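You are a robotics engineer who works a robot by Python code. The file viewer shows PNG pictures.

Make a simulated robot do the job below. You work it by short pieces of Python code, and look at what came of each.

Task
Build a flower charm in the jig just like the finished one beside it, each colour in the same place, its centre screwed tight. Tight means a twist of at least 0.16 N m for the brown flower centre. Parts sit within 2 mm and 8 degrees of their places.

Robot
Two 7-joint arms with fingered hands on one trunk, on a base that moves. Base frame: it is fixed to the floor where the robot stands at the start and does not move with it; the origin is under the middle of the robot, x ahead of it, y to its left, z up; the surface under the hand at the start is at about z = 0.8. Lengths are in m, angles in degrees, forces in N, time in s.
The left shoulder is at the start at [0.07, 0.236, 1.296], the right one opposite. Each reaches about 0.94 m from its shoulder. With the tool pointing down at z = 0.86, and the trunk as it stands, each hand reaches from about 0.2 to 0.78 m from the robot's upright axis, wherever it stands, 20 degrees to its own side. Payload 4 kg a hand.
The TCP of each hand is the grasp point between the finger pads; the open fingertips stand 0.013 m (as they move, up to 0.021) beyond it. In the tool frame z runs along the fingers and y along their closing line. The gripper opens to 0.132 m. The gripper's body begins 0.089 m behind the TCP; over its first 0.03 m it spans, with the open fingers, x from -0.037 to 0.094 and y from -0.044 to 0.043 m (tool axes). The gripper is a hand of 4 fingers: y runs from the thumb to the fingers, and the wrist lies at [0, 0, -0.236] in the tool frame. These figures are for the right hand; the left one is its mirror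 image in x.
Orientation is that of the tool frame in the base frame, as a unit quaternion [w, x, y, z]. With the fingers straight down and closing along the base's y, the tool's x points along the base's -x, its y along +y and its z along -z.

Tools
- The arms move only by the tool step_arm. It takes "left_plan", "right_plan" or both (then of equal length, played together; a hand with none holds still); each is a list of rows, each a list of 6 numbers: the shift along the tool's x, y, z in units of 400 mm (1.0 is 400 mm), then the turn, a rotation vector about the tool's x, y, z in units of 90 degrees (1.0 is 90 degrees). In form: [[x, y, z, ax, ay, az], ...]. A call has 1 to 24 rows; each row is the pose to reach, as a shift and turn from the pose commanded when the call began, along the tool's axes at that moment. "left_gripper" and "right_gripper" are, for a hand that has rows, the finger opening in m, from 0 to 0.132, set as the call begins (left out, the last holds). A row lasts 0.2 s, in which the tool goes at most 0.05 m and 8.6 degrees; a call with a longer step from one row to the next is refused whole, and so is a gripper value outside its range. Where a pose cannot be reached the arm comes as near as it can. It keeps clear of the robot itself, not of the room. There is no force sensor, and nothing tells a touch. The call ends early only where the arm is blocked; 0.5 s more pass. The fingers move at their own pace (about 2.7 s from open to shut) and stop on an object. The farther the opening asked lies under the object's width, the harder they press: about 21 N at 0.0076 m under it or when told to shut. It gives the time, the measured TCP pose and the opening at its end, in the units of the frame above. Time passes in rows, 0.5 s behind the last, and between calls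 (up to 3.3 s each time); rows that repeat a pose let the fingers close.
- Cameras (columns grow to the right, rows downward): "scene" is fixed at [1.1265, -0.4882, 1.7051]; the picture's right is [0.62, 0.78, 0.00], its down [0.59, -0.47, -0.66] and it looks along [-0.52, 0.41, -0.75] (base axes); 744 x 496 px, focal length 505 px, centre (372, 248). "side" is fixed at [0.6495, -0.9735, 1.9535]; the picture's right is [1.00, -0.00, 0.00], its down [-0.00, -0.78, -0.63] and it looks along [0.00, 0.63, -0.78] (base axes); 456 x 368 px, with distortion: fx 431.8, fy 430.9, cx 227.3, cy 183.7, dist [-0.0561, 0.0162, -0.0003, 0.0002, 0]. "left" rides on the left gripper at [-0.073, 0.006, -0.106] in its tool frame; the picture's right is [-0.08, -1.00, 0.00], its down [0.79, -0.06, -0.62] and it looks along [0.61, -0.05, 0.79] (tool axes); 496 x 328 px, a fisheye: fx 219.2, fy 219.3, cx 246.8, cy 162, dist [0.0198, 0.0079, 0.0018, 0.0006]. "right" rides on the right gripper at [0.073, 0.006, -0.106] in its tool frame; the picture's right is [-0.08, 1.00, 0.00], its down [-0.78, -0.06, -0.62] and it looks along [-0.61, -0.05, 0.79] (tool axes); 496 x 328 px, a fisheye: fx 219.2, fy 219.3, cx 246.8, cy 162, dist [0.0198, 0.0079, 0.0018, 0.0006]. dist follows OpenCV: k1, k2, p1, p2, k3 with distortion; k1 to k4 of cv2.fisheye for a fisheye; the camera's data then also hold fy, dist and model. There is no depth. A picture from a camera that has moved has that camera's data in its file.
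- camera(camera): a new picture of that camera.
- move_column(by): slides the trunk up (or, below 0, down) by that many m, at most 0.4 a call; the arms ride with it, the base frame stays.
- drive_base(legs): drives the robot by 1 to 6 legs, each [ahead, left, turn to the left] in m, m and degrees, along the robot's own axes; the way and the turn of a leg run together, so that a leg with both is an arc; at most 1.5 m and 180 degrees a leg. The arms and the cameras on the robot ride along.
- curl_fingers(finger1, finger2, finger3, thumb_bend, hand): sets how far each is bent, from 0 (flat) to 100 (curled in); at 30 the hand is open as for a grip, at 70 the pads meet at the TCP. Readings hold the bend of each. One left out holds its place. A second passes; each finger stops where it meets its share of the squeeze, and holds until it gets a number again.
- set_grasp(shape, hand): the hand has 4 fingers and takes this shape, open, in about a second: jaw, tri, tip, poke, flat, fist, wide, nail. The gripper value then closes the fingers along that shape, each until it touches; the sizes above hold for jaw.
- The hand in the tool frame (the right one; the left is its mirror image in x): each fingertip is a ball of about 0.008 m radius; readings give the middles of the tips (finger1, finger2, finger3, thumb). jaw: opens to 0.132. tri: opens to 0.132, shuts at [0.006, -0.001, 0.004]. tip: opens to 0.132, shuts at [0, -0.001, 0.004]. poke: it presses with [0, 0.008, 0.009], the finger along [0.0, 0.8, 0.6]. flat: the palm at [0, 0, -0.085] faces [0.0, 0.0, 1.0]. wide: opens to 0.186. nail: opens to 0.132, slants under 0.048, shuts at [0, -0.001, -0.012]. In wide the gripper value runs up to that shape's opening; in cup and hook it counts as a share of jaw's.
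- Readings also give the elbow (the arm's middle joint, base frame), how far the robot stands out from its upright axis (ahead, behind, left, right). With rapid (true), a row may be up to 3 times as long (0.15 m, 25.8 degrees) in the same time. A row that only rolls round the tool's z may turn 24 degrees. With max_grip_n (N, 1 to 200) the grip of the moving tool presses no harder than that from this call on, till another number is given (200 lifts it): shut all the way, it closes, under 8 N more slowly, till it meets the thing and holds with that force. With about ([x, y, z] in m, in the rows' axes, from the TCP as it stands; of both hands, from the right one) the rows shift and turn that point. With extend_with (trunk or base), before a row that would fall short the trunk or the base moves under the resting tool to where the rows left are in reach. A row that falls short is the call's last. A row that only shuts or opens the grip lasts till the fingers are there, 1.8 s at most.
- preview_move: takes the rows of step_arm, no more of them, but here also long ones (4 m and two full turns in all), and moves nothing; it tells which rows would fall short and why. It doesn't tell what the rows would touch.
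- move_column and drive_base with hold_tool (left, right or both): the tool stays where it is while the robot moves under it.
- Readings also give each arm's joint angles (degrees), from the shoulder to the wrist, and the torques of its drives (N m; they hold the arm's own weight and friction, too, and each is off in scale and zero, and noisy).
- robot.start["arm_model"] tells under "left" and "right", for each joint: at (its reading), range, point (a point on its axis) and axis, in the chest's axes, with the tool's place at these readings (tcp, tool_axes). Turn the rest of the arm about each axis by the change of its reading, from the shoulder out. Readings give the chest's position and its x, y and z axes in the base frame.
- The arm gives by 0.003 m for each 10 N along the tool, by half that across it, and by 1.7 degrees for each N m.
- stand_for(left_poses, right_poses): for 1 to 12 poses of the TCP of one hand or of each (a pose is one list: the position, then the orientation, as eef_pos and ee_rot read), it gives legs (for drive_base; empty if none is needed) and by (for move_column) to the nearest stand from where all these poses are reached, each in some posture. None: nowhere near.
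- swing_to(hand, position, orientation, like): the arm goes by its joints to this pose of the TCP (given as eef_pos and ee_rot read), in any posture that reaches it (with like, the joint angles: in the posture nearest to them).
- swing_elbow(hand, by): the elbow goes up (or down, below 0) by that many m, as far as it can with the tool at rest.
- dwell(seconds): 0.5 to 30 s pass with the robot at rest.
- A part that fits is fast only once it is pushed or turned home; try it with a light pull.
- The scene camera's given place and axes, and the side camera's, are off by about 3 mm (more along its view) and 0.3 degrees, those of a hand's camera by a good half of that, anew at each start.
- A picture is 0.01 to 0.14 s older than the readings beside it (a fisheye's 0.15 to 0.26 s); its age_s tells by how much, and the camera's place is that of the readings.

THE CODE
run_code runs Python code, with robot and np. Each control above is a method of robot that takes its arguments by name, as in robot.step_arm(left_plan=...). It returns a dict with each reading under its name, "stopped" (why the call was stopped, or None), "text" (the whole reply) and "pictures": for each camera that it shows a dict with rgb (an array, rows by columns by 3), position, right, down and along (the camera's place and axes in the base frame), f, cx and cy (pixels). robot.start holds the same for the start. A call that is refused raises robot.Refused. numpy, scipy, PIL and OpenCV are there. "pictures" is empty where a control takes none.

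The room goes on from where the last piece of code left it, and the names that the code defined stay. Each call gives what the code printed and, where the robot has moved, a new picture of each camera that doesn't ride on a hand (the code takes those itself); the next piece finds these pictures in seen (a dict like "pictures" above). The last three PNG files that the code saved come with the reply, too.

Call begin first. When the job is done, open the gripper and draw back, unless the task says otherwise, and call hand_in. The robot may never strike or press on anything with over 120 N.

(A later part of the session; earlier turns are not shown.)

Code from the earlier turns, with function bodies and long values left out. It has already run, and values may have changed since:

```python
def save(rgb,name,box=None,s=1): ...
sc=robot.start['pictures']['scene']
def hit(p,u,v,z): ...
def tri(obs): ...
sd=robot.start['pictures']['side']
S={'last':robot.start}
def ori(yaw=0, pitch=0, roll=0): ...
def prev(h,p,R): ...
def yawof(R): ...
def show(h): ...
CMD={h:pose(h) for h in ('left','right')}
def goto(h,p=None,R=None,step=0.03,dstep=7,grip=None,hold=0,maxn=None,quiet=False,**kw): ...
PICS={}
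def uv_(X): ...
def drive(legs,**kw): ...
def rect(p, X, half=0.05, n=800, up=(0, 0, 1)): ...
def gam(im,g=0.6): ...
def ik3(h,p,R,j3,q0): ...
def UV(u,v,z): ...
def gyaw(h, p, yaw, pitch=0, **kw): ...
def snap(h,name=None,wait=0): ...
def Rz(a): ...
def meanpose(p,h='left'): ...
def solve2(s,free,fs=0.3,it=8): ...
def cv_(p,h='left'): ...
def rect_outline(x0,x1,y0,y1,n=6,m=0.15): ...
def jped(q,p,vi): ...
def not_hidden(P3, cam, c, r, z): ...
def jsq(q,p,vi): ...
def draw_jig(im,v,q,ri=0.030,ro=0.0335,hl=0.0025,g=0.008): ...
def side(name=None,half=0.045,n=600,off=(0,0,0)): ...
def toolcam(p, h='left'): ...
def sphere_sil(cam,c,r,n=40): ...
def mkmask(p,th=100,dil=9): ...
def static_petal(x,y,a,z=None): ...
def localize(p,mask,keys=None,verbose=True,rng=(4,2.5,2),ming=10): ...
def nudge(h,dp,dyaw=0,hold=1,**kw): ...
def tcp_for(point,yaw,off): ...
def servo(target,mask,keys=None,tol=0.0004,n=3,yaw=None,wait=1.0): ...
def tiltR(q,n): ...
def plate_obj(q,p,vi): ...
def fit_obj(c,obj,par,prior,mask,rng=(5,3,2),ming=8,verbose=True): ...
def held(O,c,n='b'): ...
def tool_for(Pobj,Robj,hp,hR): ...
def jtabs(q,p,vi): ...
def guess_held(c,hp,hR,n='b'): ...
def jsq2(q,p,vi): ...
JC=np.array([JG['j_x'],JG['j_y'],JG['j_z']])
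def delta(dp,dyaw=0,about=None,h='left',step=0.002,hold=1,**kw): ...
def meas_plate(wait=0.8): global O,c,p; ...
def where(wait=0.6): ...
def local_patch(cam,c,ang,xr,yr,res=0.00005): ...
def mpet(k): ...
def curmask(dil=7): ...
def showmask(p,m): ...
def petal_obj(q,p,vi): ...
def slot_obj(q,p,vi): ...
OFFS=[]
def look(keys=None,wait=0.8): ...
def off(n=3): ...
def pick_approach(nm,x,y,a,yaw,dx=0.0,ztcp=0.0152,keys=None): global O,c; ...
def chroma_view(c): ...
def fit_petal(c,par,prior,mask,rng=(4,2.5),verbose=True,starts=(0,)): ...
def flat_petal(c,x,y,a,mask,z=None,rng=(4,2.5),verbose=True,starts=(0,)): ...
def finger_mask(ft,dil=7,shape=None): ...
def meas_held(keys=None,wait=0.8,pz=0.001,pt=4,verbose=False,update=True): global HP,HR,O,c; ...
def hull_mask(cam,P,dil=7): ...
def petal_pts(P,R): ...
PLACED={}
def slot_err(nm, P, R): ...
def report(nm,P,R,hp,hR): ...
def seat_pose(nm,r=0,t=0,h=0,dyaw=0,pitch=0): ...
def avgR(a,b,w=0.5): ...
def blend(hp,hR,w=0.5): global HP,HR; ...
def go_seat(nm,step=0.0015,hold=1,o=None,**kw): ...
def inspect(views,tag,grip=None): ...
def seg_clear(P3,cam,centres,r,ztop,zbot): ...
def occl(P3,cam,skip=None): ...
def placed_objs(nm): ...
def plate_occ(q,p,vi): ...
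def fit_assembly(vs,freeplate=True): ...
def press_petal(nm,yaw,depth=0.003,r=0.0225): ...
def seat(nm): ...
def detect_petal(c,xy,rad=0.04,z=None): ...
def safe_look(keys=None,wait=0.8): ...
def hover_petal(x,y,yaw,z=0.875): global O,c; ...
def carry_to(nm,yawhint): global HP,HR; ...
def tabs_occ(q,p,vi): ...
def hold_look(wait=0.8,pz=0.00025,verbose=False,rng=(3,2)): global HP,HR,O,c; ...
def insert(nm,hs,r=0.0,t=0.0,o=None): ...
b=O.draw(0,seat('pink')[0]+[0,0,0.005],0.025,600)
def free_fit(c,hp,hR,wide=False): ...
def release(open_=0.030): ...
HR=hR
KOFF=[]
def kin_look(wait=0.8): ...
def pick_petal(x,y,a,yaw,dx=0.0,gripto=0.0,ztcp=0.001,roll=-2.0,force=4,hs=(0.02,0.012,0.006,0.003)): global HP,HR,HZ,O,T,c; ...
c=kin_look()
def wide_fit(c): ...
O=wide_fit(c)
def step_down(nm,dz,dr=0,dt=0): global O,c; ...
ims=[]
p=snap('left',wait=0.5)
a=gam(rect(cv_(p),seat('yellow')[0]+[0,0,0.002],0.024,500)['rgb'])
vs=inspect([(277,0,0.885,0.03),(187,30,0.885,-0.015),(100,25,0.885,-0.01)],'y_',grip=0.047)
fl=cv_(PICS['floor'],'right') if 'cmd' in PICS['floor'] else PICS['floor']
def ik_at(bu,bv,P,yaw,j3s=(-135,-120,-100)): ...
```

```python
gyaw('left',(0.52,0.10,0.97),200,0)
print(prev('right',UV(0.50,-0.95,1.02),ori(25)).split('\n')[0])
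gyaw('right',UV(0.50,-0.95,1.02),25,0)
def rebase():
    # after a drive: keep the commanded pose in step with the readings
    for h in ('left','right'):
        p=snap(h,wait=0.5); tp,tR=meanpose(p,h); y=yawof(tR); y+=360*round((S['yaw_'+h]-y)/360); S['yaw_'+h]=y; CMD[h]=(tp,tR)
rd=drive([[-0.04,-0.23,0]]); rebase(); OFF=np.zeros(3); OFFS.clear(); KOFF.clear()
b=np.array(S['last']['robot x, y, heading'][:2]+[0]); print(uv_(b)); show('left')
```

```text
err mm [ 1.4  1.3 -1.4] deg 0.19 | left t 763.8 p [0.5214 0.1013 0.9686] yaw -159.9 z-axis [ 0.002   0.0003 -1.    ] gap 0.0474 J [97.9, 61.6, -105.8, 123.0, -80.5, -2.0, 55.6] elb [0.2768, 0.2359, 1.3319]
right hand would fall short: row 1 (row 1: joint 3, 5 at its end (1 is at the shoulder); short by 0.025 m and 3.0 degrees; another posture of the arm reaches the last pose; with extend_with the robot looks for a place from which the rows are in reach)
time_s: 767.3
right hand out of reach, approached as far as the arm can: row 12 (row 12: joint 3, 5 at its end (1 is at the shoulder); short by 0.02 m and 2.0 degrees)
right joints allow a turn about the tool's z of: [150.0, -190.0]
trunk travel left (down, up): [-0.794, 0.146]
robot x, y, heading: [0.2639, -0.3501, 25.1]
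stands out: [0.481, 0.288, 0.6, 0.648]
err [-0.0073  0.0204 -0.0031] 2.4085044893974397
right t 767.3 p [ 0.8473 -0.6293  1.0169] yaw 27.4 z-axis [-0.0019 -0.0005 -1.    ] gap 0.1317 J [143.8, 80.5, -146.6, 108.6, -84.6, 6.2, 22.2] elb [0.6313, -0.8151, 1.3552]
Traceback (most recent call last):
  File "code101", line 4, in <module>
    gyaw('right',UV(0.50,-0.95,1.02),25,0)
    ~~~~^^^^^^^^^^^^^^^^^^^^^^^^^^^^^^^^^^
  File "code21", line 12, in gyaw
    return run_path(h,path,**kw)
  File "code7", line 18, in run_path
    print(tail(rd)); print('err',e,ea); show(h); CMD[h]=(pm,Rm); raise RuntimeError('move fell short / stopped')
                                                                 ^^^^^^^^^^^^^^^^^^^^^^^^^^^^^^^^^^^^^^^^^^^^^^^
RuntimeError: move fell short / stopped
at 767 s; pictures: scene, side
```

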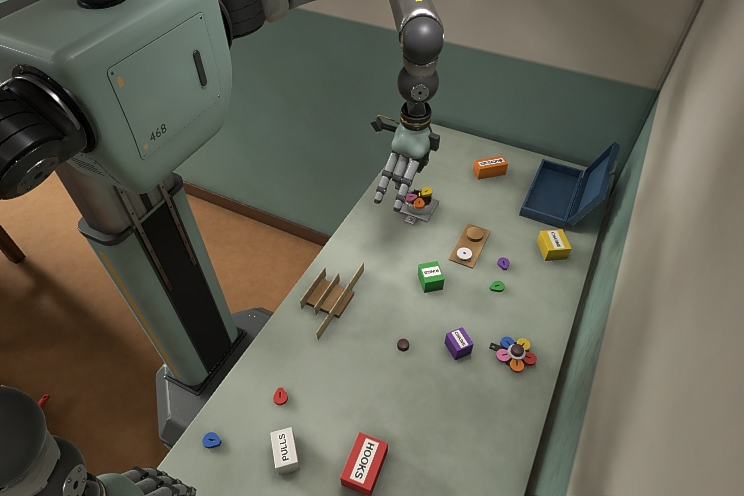

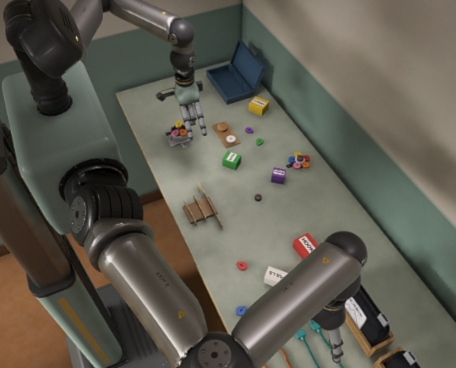

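```python
def rebase():
    for h in ('left','right'):
        p=snap(h,wait=0.5); tp,tR=meanpose(p,h); y=yawof(tR); y+=360*round((S['yaw_'+h]-y)/360); S['yaw_'+h]=y; CMD[h]=(tp,tR)
rd=drive([[-0.04,-0.23,0]]); rebase(); OFF=np.zeros(3); OFFS.clear(); KOFF.clear()
b=np.array(S['last']['robot x, y, heading'][:2]+[0]); print(uv_(b)); show('left')
print(prev('left',(0.696,-0.365,0.90),ori(150)).split('\n')[0])
```

```text
time_s: 769.6
trunk travel left (down, up): [-0.79, 0.15]
robot x, y, heading: [0.3263, -0.5786, 25.4]
stands out: [0.481, 0.288, 0.598, 0.65]
[ 0.051 -0.662  0.   ]
left t 770.6 p [ 0.5817 -0.1243  0.9694] yaw -159.7 z-axis [-0.0007  0.0039 -1.    ] gap 0.0474 J [98.3, 61.6, -105.5, 123.2, -80.9, -1.4, 55.7] elb [0.3365, 0.0109, 1.3298]
every row is in reach
at 771 s; pictures: scene, side
```

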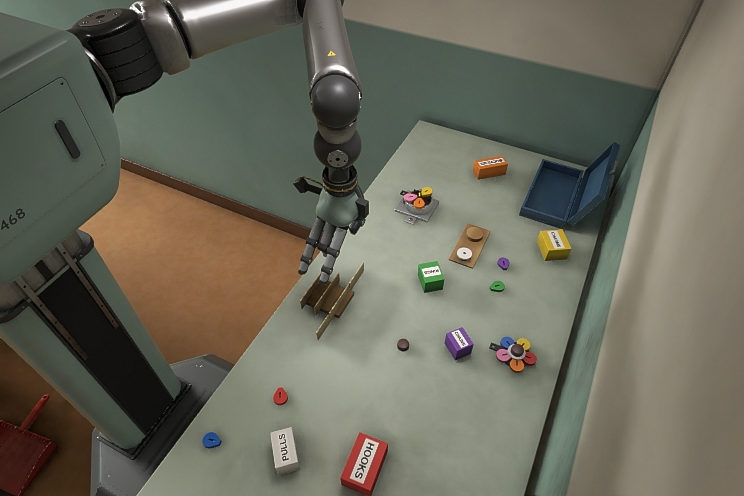

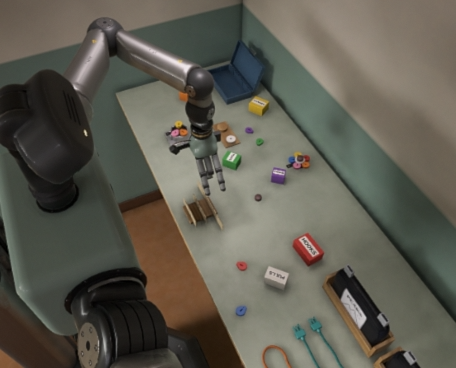

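```python
p1=cv_(snap('left')); save(gam(p1['rgb']),'c.png',None,2); PICS['rack1']=p1
gyaw('left',(0.696,-0.365,0.97),150,0)
def hover_petal(x,y,yaw,z=0.875):
    global c,O
    gyaw('left',(x,y,z),yaw,quiet=True,grip=0.036,maxn=4,hold=3); KOFF.clear()
    c=kin_look(); x,y,a=detect_petal(c,(x,y)); O=flat_petal(c,x,y,a,c['mask'],starts=(-6,0,6))
    save(O.draw(0,(x,y,0.808),0.05,600),'a.png'); save(gam(c['rgb']),'b.png',None,2); show('left'); print('koff',KOFF[-1]*1000)
    return O.par['p_x'],O.par['p_y'],O.par['p_a']
xo,yo,ao=hover_petal(0.696,-0.365,150,0.885)
```

```text
err mm [-1.  -1.   0.5] deg 0.33 | left t 773.2 p [ 0.695  -0.366   0.9705] yaw 150.2 z-axis [ 0.0009 -0.0044 -1.    ] gap 0.0474 J [102.4, 16.1, -109.2, 114.1, -70.6, 4.5, 41.5] elb [0.5645, -0.1282, 1.3753]
detect iou 0.97 [  0.6971  -0.3668 330.    ]
rms 0.179 n 74 | p_x=696.25(0.13) p_y=-366.47(0.10) p_z=808.82(0.28) p_a=329.36(0.88) sw=1.29(0.09) sl=5.33(0.19)
left t 776.0 p [ 0.6931 -0.3641  0.8863] yaw 150.2 z-axis [ 0.0009 -0.0044 -1.    ] gap 0.0355 J [94.0, 13.9, -116.1, 108.5, -64.7, -4.1, 37.5] elb [0.5747, -0.1357, 1.322]
koff [-2.4861  1.4944  1.3181]
at 776 s; pictures: scene, side, c.png, a.png, b.png
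```

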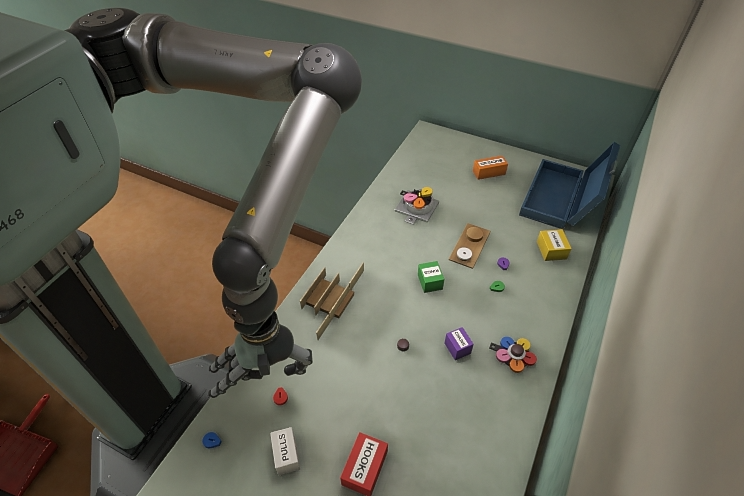

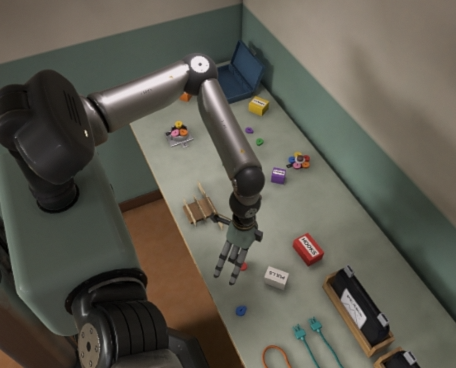

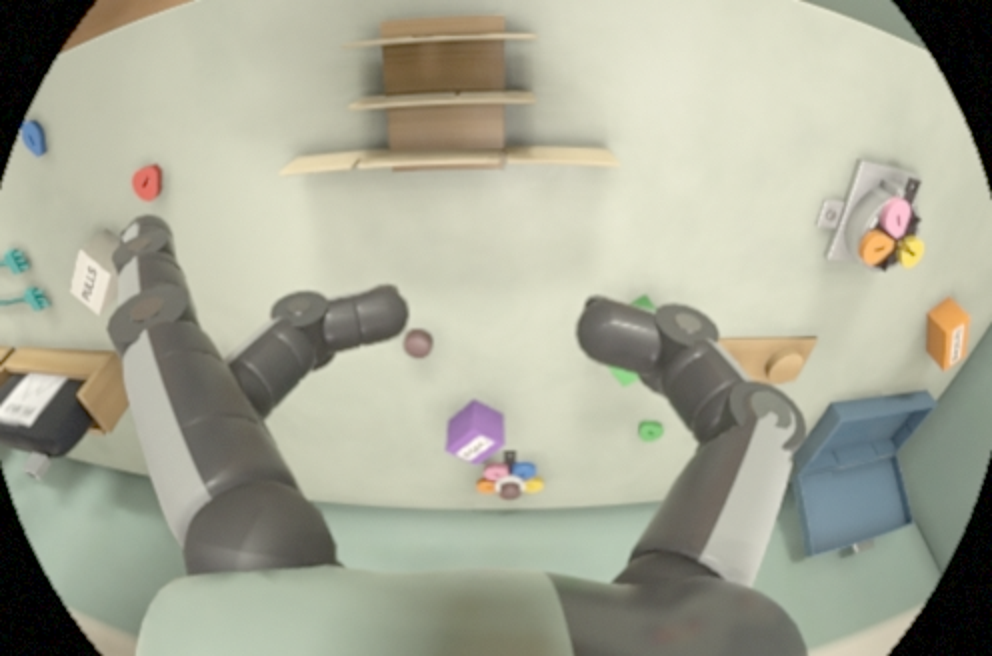

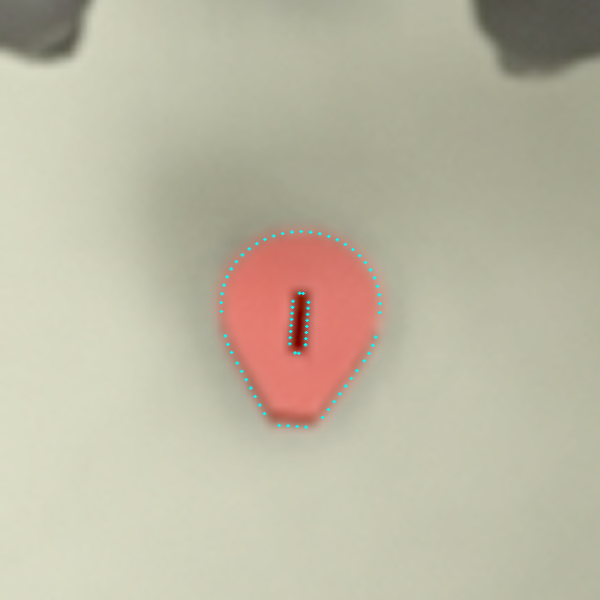

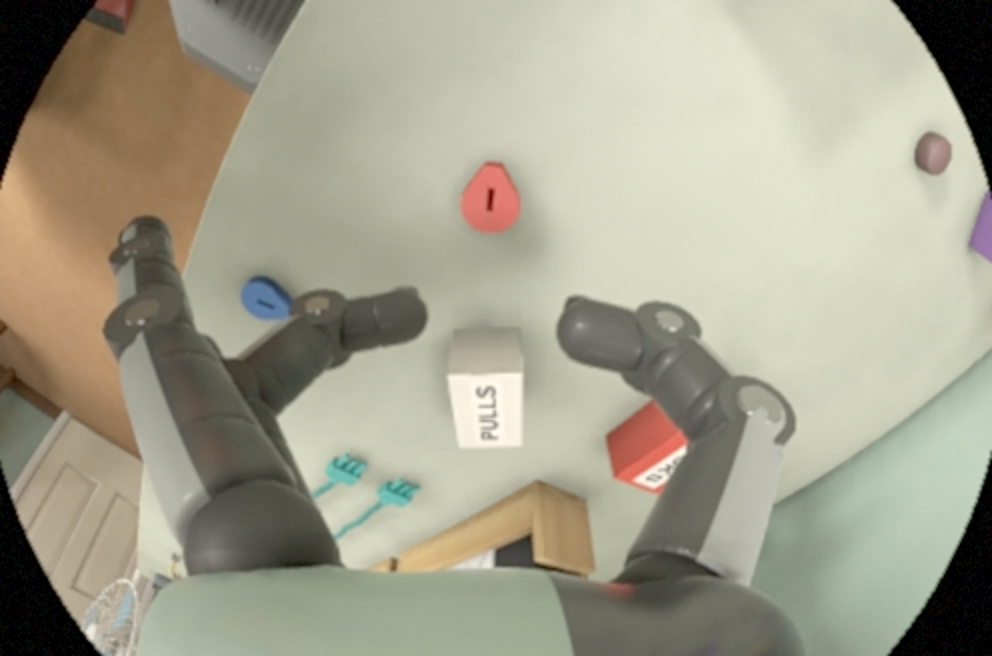

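```python
print(tri([(PICS['rack1'],140,86.5),(sc,319,339)]),tri([(PICS['rack1'],310,82),(sc,363,262)]))
OFF=KOFF[-1].copy()
pick_petal(xo,yo,ao,ao-180,dx=-0.0008,ztcp=0.0014)
```

```text
(array([ 0.6424, -0.2429,  0.8236]), [[0.91, 0.94], [-0.86, 0.08]]) (array([ 0.5502, -0.0585,  0.84  ]), [[0.51, 0.39], [-0.26, 0.19]])
tool-T [ 2.35 -0.84 18.34] a 329.1 rms 0.16 koff [ 0.2  1.3 -0.3]
tool-T [ 0.12 -0.12 12.98] a 329.0 rms 0.16 koff [-0.3  1.   1.1]
tool-T [0.51 0.15 6.44] a 329.4 rms 0.17 koff [0.3 0.3 1.1]
tool-T [0.48 0.11 3.19] a 329.1 rms 0.16 koff [0.8 1.2 1. ]
down (tool axes) [-0.23 -0.31  0.42]
in tool mm [ 1.01 -1.08 -5.65] yaw rel 179.64 tilt in tool [-0.19  1.77]
in tool mm [ 1.01 -1.08 -5.65] yaw rel 179.64 tilt in tool [-0.19  1.77]
free:in tool mm [ 1.21 -1.03 -5.44] yaw rel 179.69 tilt in tool [0.5  3.02]
0.0191 [[-0.0227, 0.0888, -0.0025], [-0.0001, 0.0168, -0.0118], [0.0233, 0.0904, -0.0015], [0.0, -0.0216, -0.0113]]
in tool mm [ 1.01 -1.08 -5.65] yaw rel 179.64 tilt in tool [-0.19  1.77]
in tool mm [ 0.55 -1.53 -6.11] yaw rel 179.68 tilt in tool [2.46 2.09]
0.0191 [[-0.0227, 0.0888, -0.0025], [-0.0001, 0.0168, -0.0118], [0.0233, 0.0904, -0.0015], [0.0, -0.0216, -0.0113]]
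in tool mm [ 0.74 -1.55 -5.77] yaw rel 179.72 tilt in tool [1.92 2.04]
0.0191
at 795 s; pictures: scene, side, a.png
```

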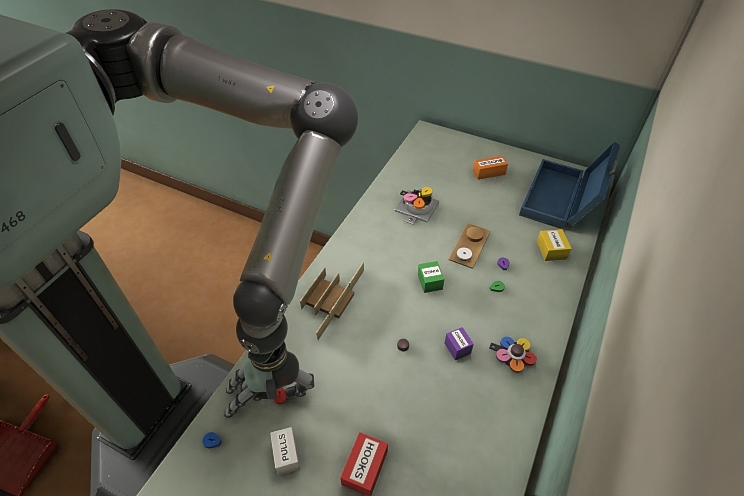

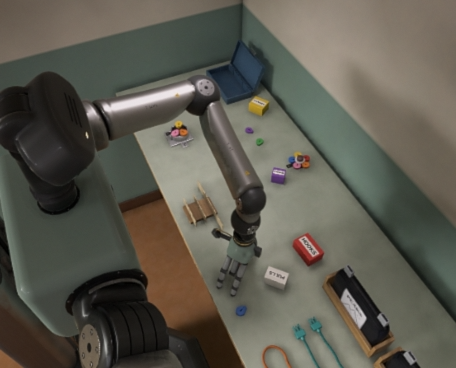

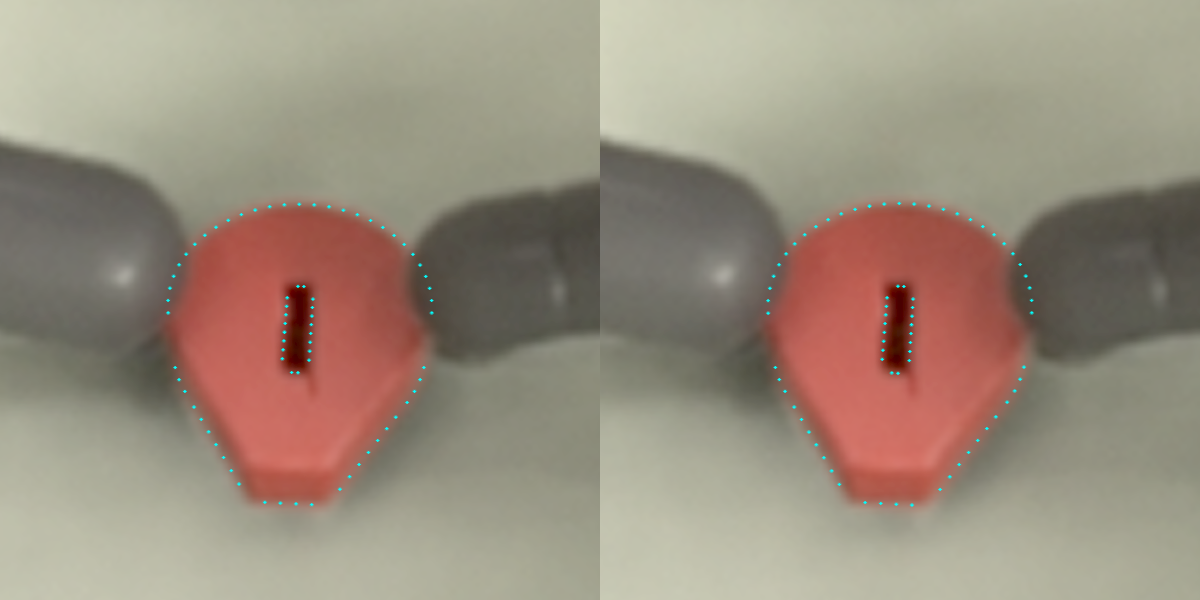

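```python
import inspect as _ins
tp,tR=seat_pose('red',h=0.014); print(tp,yawof(tR))
print(prev('left',tp,tR))
```

```text
[0.4984 0.1896 0.8502] -155.6138394212341
every row is in reach
left fingertips at the last pose, as now bent (base frame): [[0.514, 0.099, 0.853], [0.505, 0.174, 0.859], [0.557, 0.117, 0.853], [0.489, 0.209, 0.858]]
at 795 s; pictures: scene, side
```

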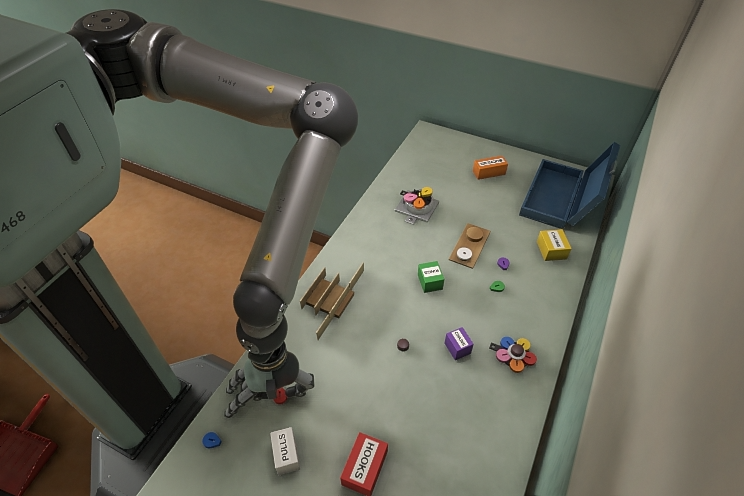

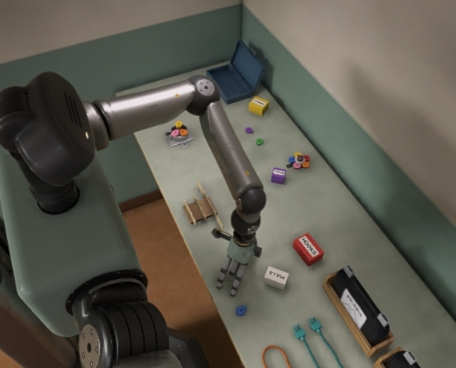

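```python
HZ=-0.0055
P=CMD['left'][0].copy(); P[2]=0.83; goto('left',P,None,step=0.008,quiet=True)
P[2]=0.93; goto('left',P,None,step=0.02,quiet=True)
gyaw('left',(0.505,0.17,0.93),204.4,step=0.035,dstep=6)
gyaw('left',(0.4984,0.1896,0.885),204.4,step=0.012,dstep=6)
OFFS.clear()
P,R,hp,hR=hold_look(wait=1.0); report('red',P,R,hp,hR)
print(np.round(hR.as_rotvec(degrees=True),1),np.round((HR.inv()*hR).as_rotvec(degrees=True),1),S['last']['left_finger_gap'])
save(np.hstack([c['L'].draw(0,JC,0.06,700,0.8),O.draw(0,P,0.03,700)]),'a.png'); save(gam(c['rgb']),'b.png',None,2)
```

```text
err mm [-1.5  2.4 -0.5] deg 0.23 | left t 802.0 p [0.5035 0.1724 0.9295] yaw -155.8 z-axis [-0.0024  0.0015 -1.    ] gap 0.0185 J [107.3, 69.8, -129.1, 74.1, -69.5, 11.7, 3.1] elb [0.2788, 0.0167, 1.3343]
err mm [-0.6  0.2 -1.2] deg 0.16 | left t 803.6 p [0.4978 0.1898 0.8838] yaw -155.6 z-axis [-0.0024  0.0015 -1.    ] gap 0.0185 J [98.1, 67.3, -127.0, 66.7, -63.6, 14.1, 0.4] elb [0.2969, 0.0139, 1.3117]
slot r,t,h [-0.72  1.99 48.14] roll,pitch,yaw [2.2 1.4 0.4] | hand [ 0.89 -1.99 -5.33] off [-1.5  1.  -0.4] rms 0.37/292 0.25
[-178.     0.5   -2. ] [-0.  -0.6  0.5] 0.0185
at 805 s; pictures: scene, side, a.png, b.png
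```

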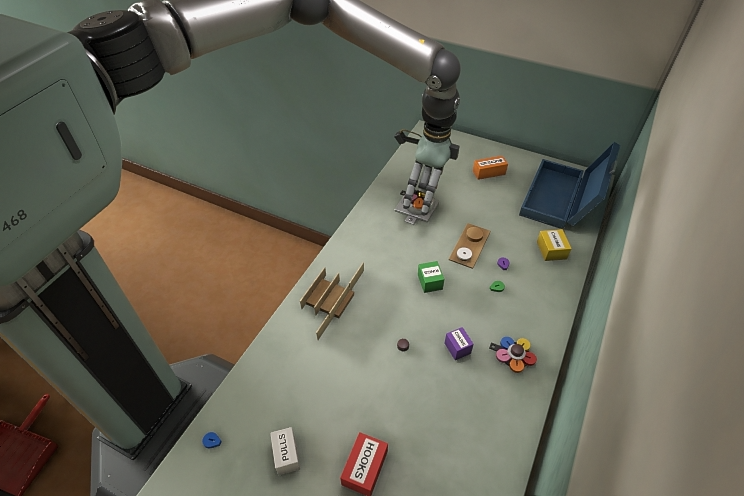

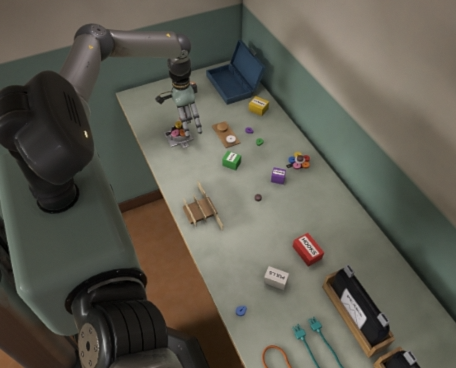

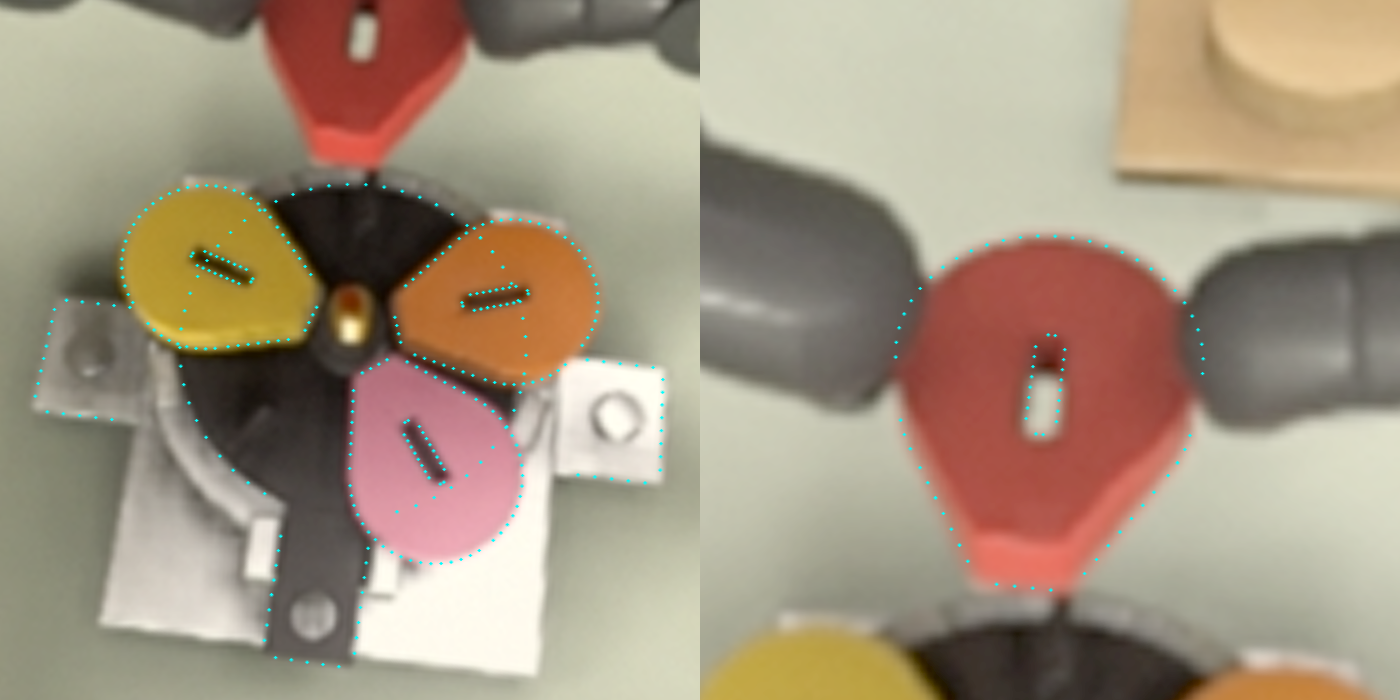

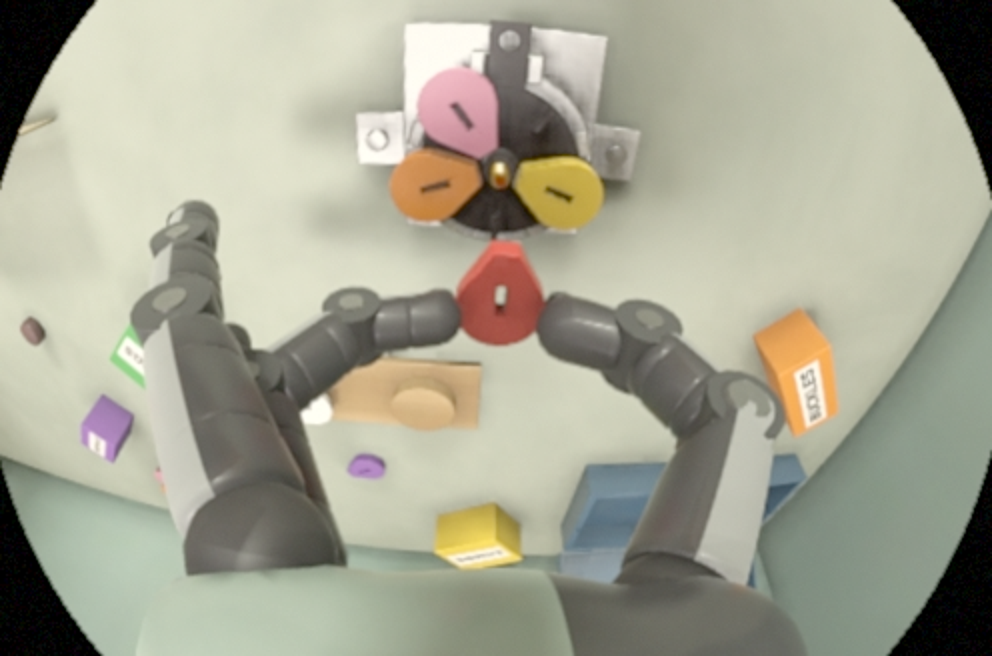

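```python
blend(hp,hR,0.7); OFF=OFFS[-1].copy(); nm='red'
tp,tR=seat_pose(nm,h=0.016)
goto('left',tp-OFF,tR,step=0.008,hold=1,quiet=True); OFFS.clear()
P,R,hp,hR=hold_look(); report(nm,P,R,hp,hR); blend(hp,hR,0.6)
go_seat(nm,h=0.0105,step=0.003); P,R,hp,hR=hold_look(); report(nm,P,R,hp,hR); blend(hp,hR,0.5)
go_seat(nm,h=0.0075); P,R,hp,hR=hold_look(); d,rv=report(nm,P,R,hp,hR); blend(hp,hR,0.33)
save(np.hstack([c['L'].draw(0,JC,0.06,700,0.8),O.draw(0,P,0.03,700)]),'a.png')
```

```text
slot r,t,h [ 1.35 -1.39 16.02] roll,pitch,yaw [ 1.  -1.3 -0.6] | hand [ 0.47 -1.41 -5.51] off [ 0.4  0.6 -0.3] rms 0.43/280 0.15
slot r,t,h [ 0.22  0.59 10.33] roll,pitch,yaw [ 0.3 -0.5 -0.6] | hand [ 0.42 -1.42 -5.56] off [ 0.5  1.4 -0.6] rms 0.34/276 0.15
slot r,t,h [-0.36 -0.05  7.4 ] roll,pitch,yaw [0.7 0.3 0.1] | hand [ 0.42 -1.77 -5.56] off [ 0.4  0.6 -0.6] rms 0.42/269 0.19
at 810 s; pictures: scene, side, a.png
```

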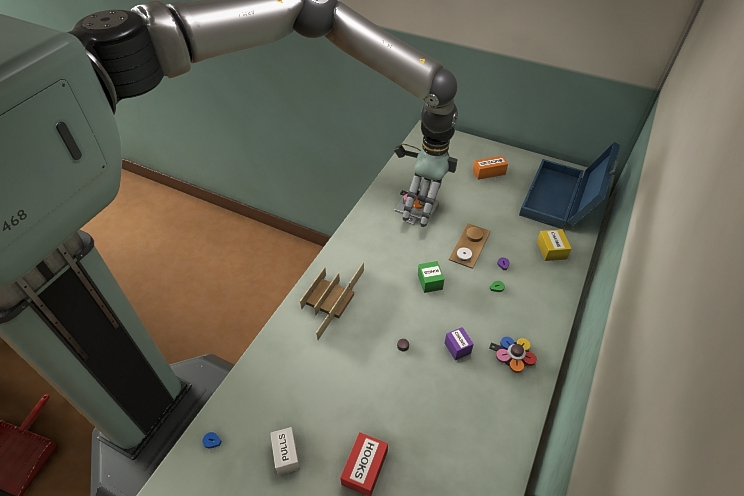

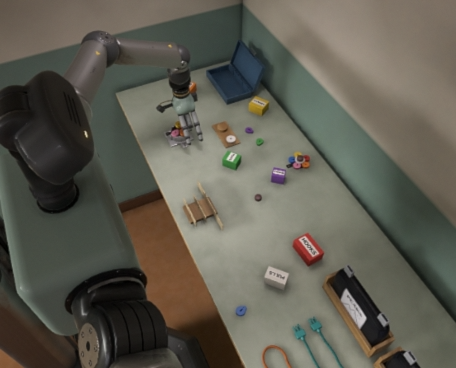

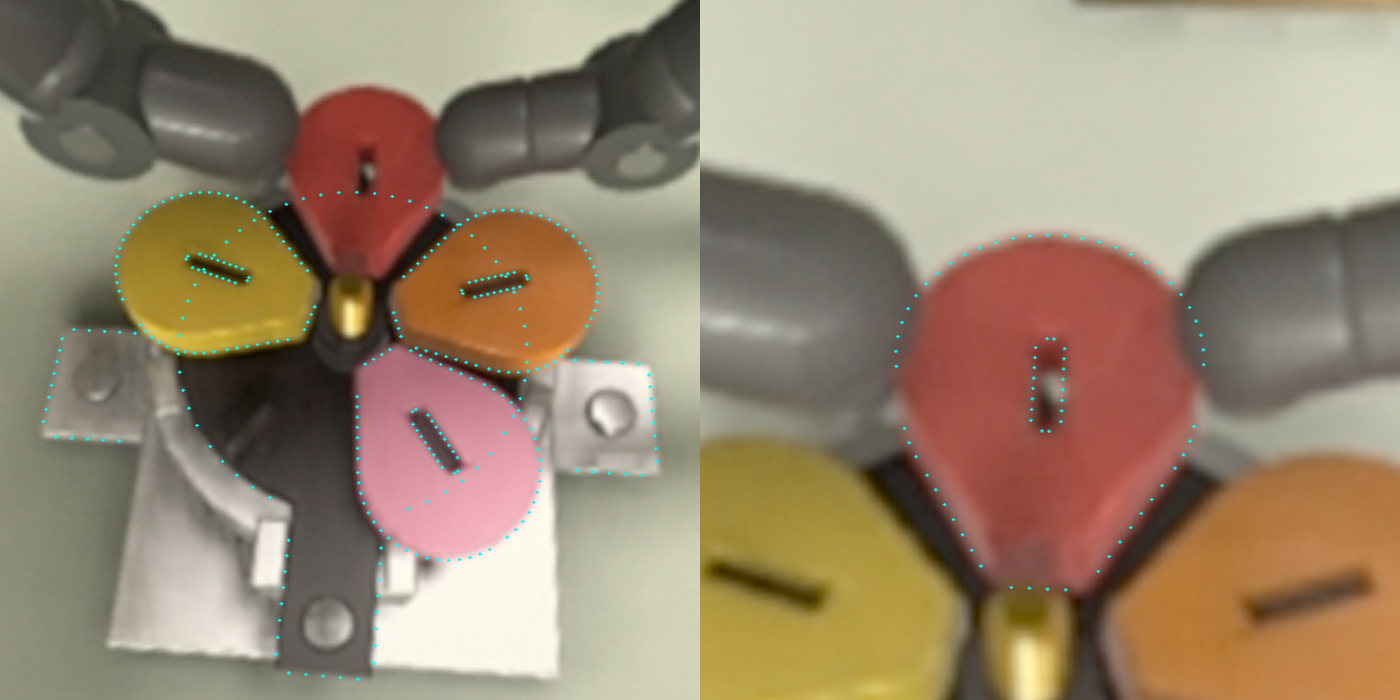

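```python
ok,o=insert('red',(0.0063,0.0053,0.0042,0.003),r=-0.0004,t=0.0)
if ok: ok,o=insert('red',(0.0018,0.0008),r=-0.0004,t=0.0,o=o)
print(ok,S['last']['left_fingertips'])
```

```text
slot r,t,h [-0.78  0.66  5.51] roll,pitch,yaw [ 0.2 -0.6  0.6] | hand [ 0.29 -1.83 -5.6 ] off [ 0.   1.2 -1.3] rms 0.37/260 0.23
   h 6.3 [ 0.7  0.4 -0.2  0.   0.   0.1 -0. ]
slot r,t,h [-0.78  0.54  4.52] roll,pitch,yaw [ 1.  -0.6  0.3] | hand [ 0.21 -1.73 -5.6 ] off [ 0.2  1.1 -1.3] rms 0.42/252 0.19
   h 5.3 [ 0.5  0.5  0.2 -0.2  0.1  0.  -0. ]
slot r,t,h [-0.79  0.55  4.55] roll,pitch,yaw [ 0.9 -0.5  0.3] | hand [ 0.21 -1.73 -5.6 ] off [ 0.2  1.1 -0.2] rms 0.39/256 0.22
   h 4.2 [ 0.6  0.5  0.1  0.1  0.   0.  -0. ]
slot r,t,h [-0.86  0.91  3.4 ] roll,pitch,yaw [ 1.5 -0.7  0.2] | hand [ 0.26 -1.62 -5.62] off [-0.1  1.4 -0.1] rms 0.34/246 0.22
   h 3.0 [-0.   0.2 -0.5  0.5  0.   0.2 -0. ]
slot r,t,h [-0.65  0.9   3.11] roll,pitch,yaw [ 1.  -0.8  0.4] | hand [ 0.43 -1.87 -5.63] off [-0.   1.2  0.8] rms 0.32/244 0.20
   h 1.8 [-1.3  0.  -0.5  0.3  0.1 -0.1  0. ]
slot r,t,h [-0.6   0.76  3.06] roll,pitch,yaw [ 0.6 -0.6 -0.2] | hand [ 0.43 -1.86 -5.56] off [0.1 1.2 1.8] rms 0.39/243 0.21
   h 0.8 [-2.5 -0.4 -0.6  0.2  0.1  0.2  0. ]
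blocked?
False [[-0.0224, 0.0868, -0.0016], [-0.0008, 0.0162, -0.0109], [0.0233, 0.0864, -0.0009], [0.0007, -0.0221, -0.0116]]
at 819 s; pictures: scene, side, a.png
```

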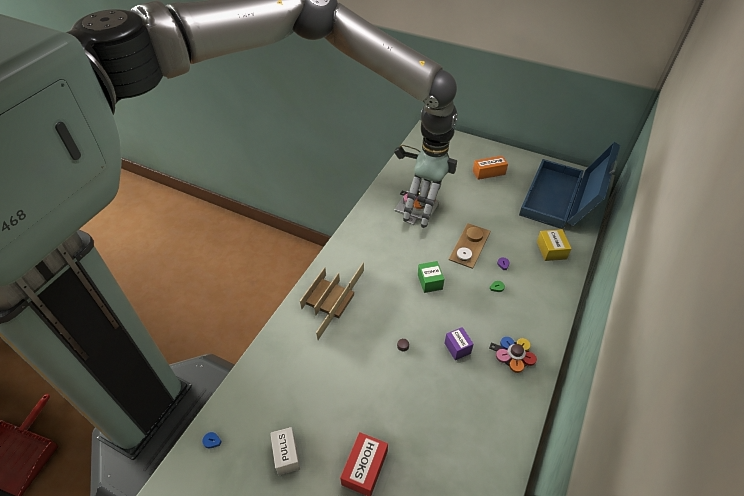

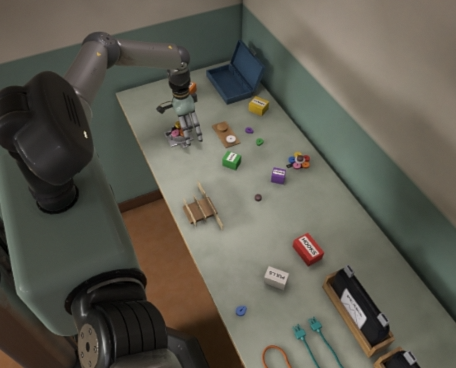

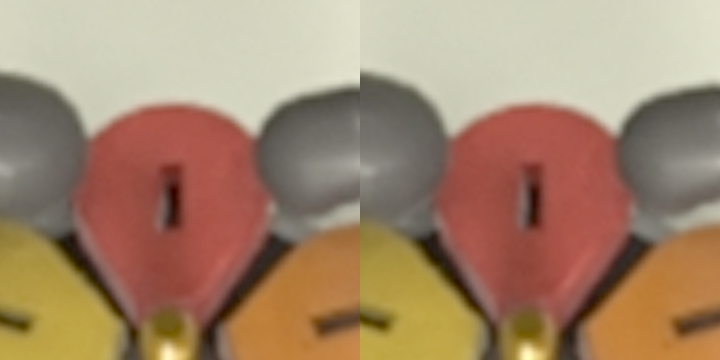

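```python
go_seat('red',h=0.0034,r=-0.0004,t=0.0,o=o,step=0.001); P,R,hp,hR=hold_look(); report('red',P,R,hp,hR)
release(0.029)
vs=inspect([(204.4,0,0.885,0.0),(260,0,0.885,0.0),(150,0,0.885,0.0)],'red',grip=0.047)
PLACED['red']=seat('red'); A=fit_assembly(vs)
save(np.hstack([A.draw(i,JC,0.055,600,0.8) for i in range(3)]),'a.png')
```

```text
slot r,t,h [-0.66  0.85  3.7 ] roll,pitch,yaw [ 0.4 -0.8  0. ] | hand [ 0.38 -1.97 -5.6 ] off [ 0.   1.2 -0.2] rms 0.36/246 0.24
gap 0.029
rms 0.26 plate [-1.17 -0.19  1.  ]
orange r,t,h [0.31 0.02 0.39] roll,pitch,yaw [-0.   1.4  1.9]
pink r,t,h [ 0.22 -0.03  0.45] roll,pitch,yaw [-0.8  0.4  1. ]
yellow r,t,h [-0.37  0.42  0.57] roll,pitch,yaw [ 3.1  0.5 -2.1]
red r,t,h [-0.11  0.04  0.38] roll,pitch,yaw [0.6 1.1 3.1]
at 837 s; pictures: scene, side, a.png
```

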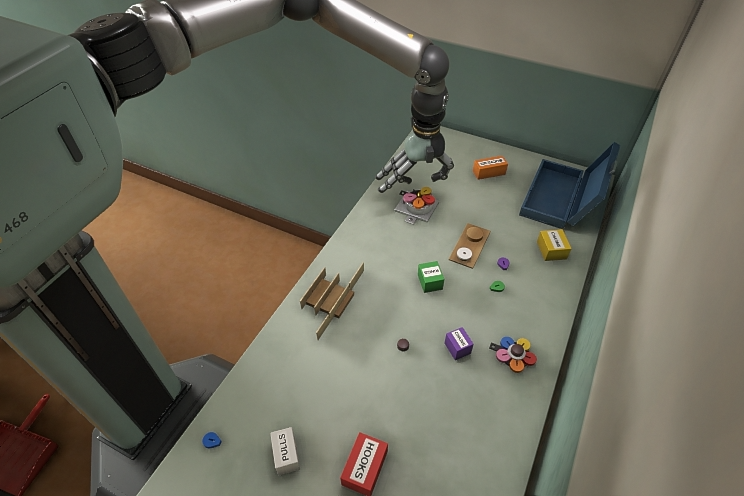

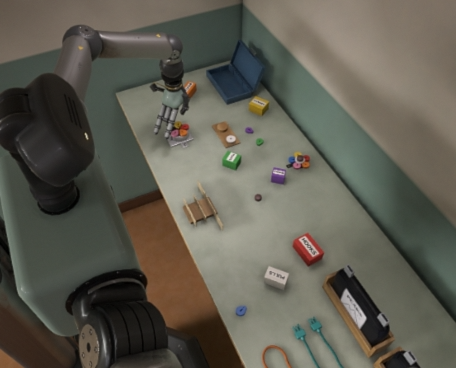

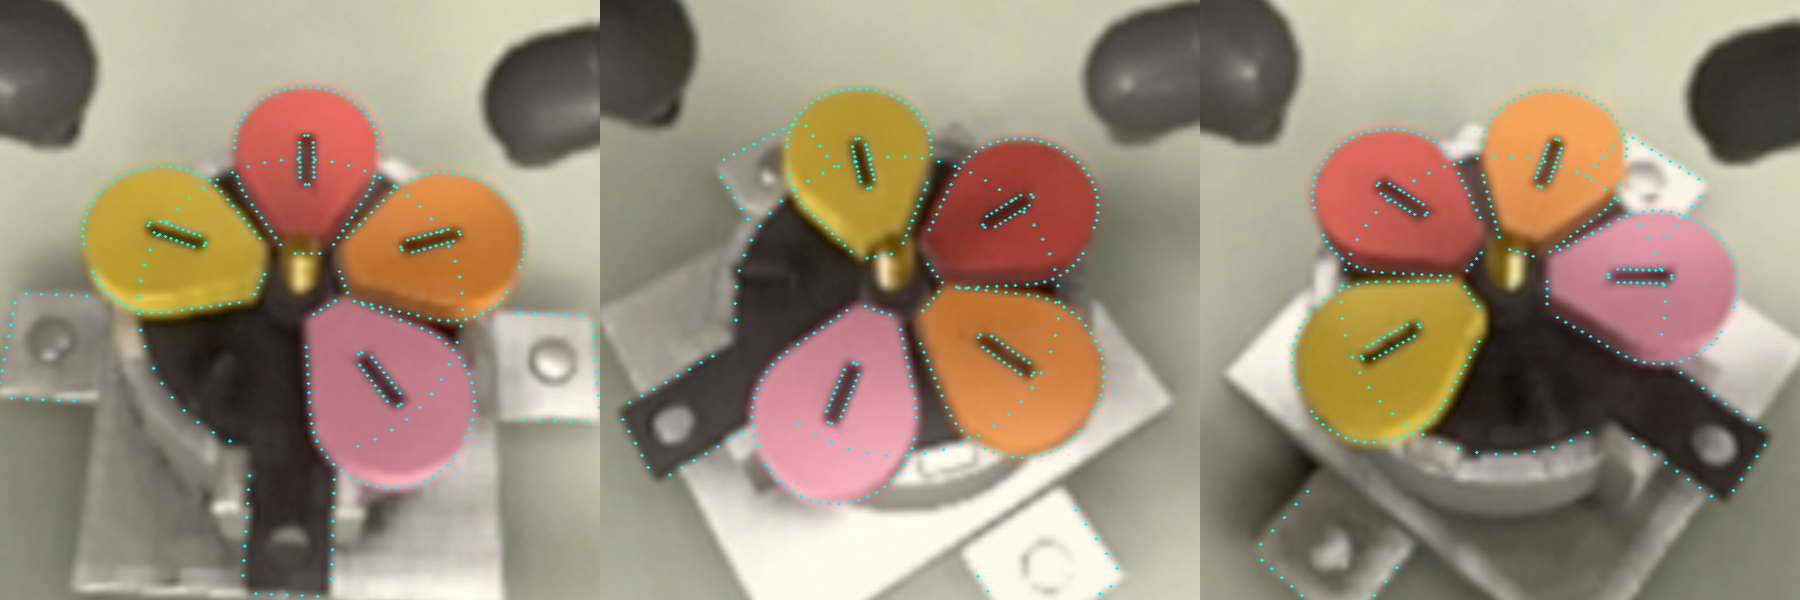

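```python
gyaw('left',(0.49,0.16,0.935),160,step=0.025,quiet=True)
gyaw('left',(0.688,-0.503,0.935),200,step=0.04,quiet=True)
bx,by,ba=hover_petal(0.688,-0.503,200)
print(bx,by,ba)
```

```text
detect iou 0.96 [  0.6874  -0.5063 219.    ]
rms 0.188 n 74 | p_x=686.91(0.13) p_y=-506.26(0.09) p_z=808.78(0.27) p_a=216.86(0.82) sw=1.30(0.09) sl=5.24(0.17)
left t 844.5 p [ 0.6883 -0.502   0.8744] yaw -160.0 z-axis [ 0.002   0.0003 -1.    ] gap 0.035 J [91.5, -6.8, -113.9, 101.5, -66.0, -3.6, 101.8] elb [0.6281, -0.2508, 1.3071]
koff [ 0.6051  1.2301 -0.0732]
0.6869101475084801 -0.506263306143658 216.85500187141616
at 845 s; pictures: scene, side, a.png, b.png
```

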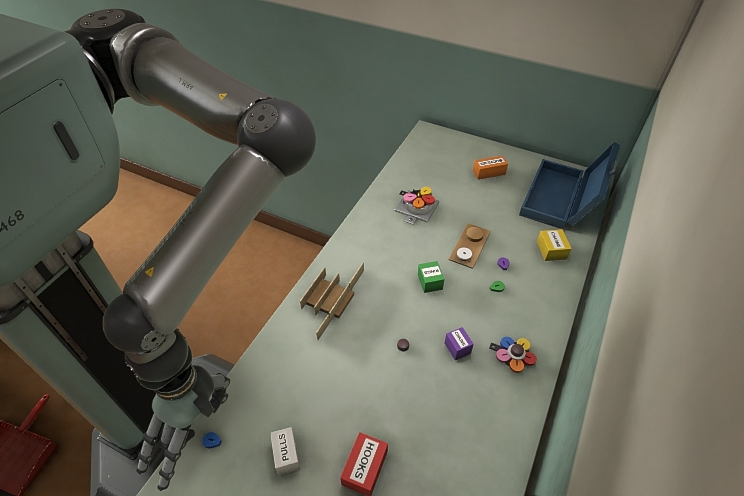

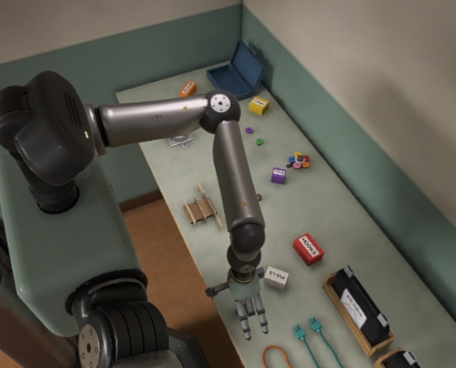

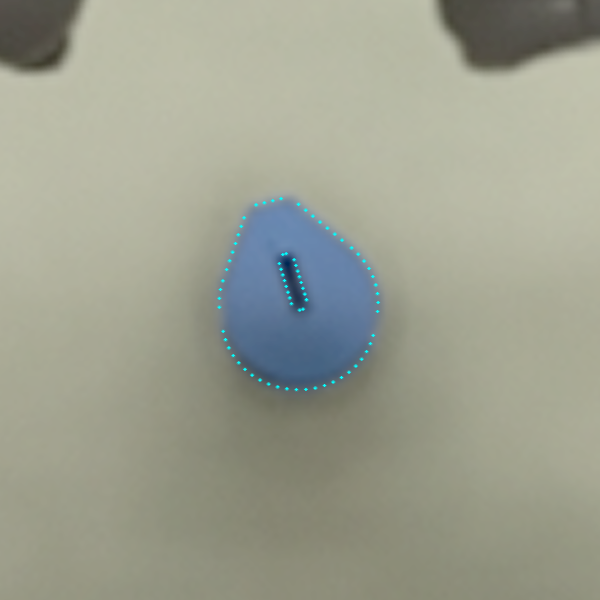

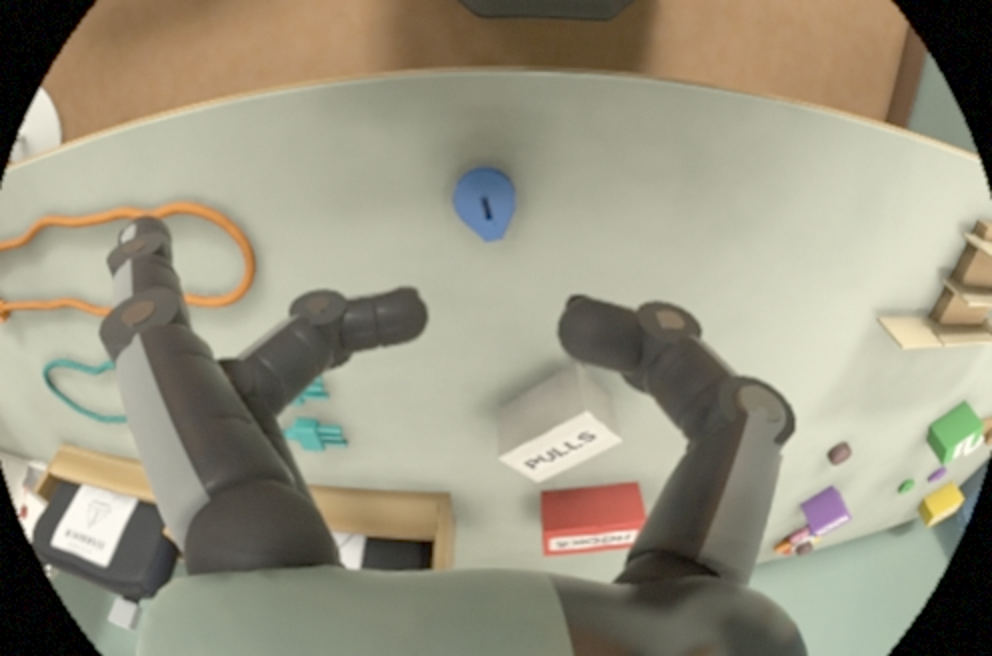

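```python
gyaw('left',(bx,by,0.91),200,quiet=True)
gyaw('left',(bx,by,0.91),ba-180,dstep=8,quiet=True)
bx,by,ba=hover_petal(bx,by,ba-180,z=0.85)
print(bx,by,ba)
```

```text
detect iou 0.95 [  0.6867  -0.5069 219.    ]
rms 0.184 n 74 | p_x=687.40(0.12) p_y=-506.16(0.10) p_z=808.57(0.26) p_a=216.55(0.68) sw=1.29(0.08) sl=5.14(0.23)
left t 852.2 p [ 0.6869 -0.5058  0.8494] yaw 36.7 z-axis [-0.0025  0.0013 -1.    ] gap 0.035 J [94.7, -11.3, -121.9, 100.0, -56.9, -0.8, -59.0] elb [0.633, -0.2725, 1.3183]
koff [ 0.1339 -0.1023 -0.4609]
0.6873991445366168 -0.5061617132531776 216.5498927408231
at 852 s; pictures: scene, side, a.png, b.png
```

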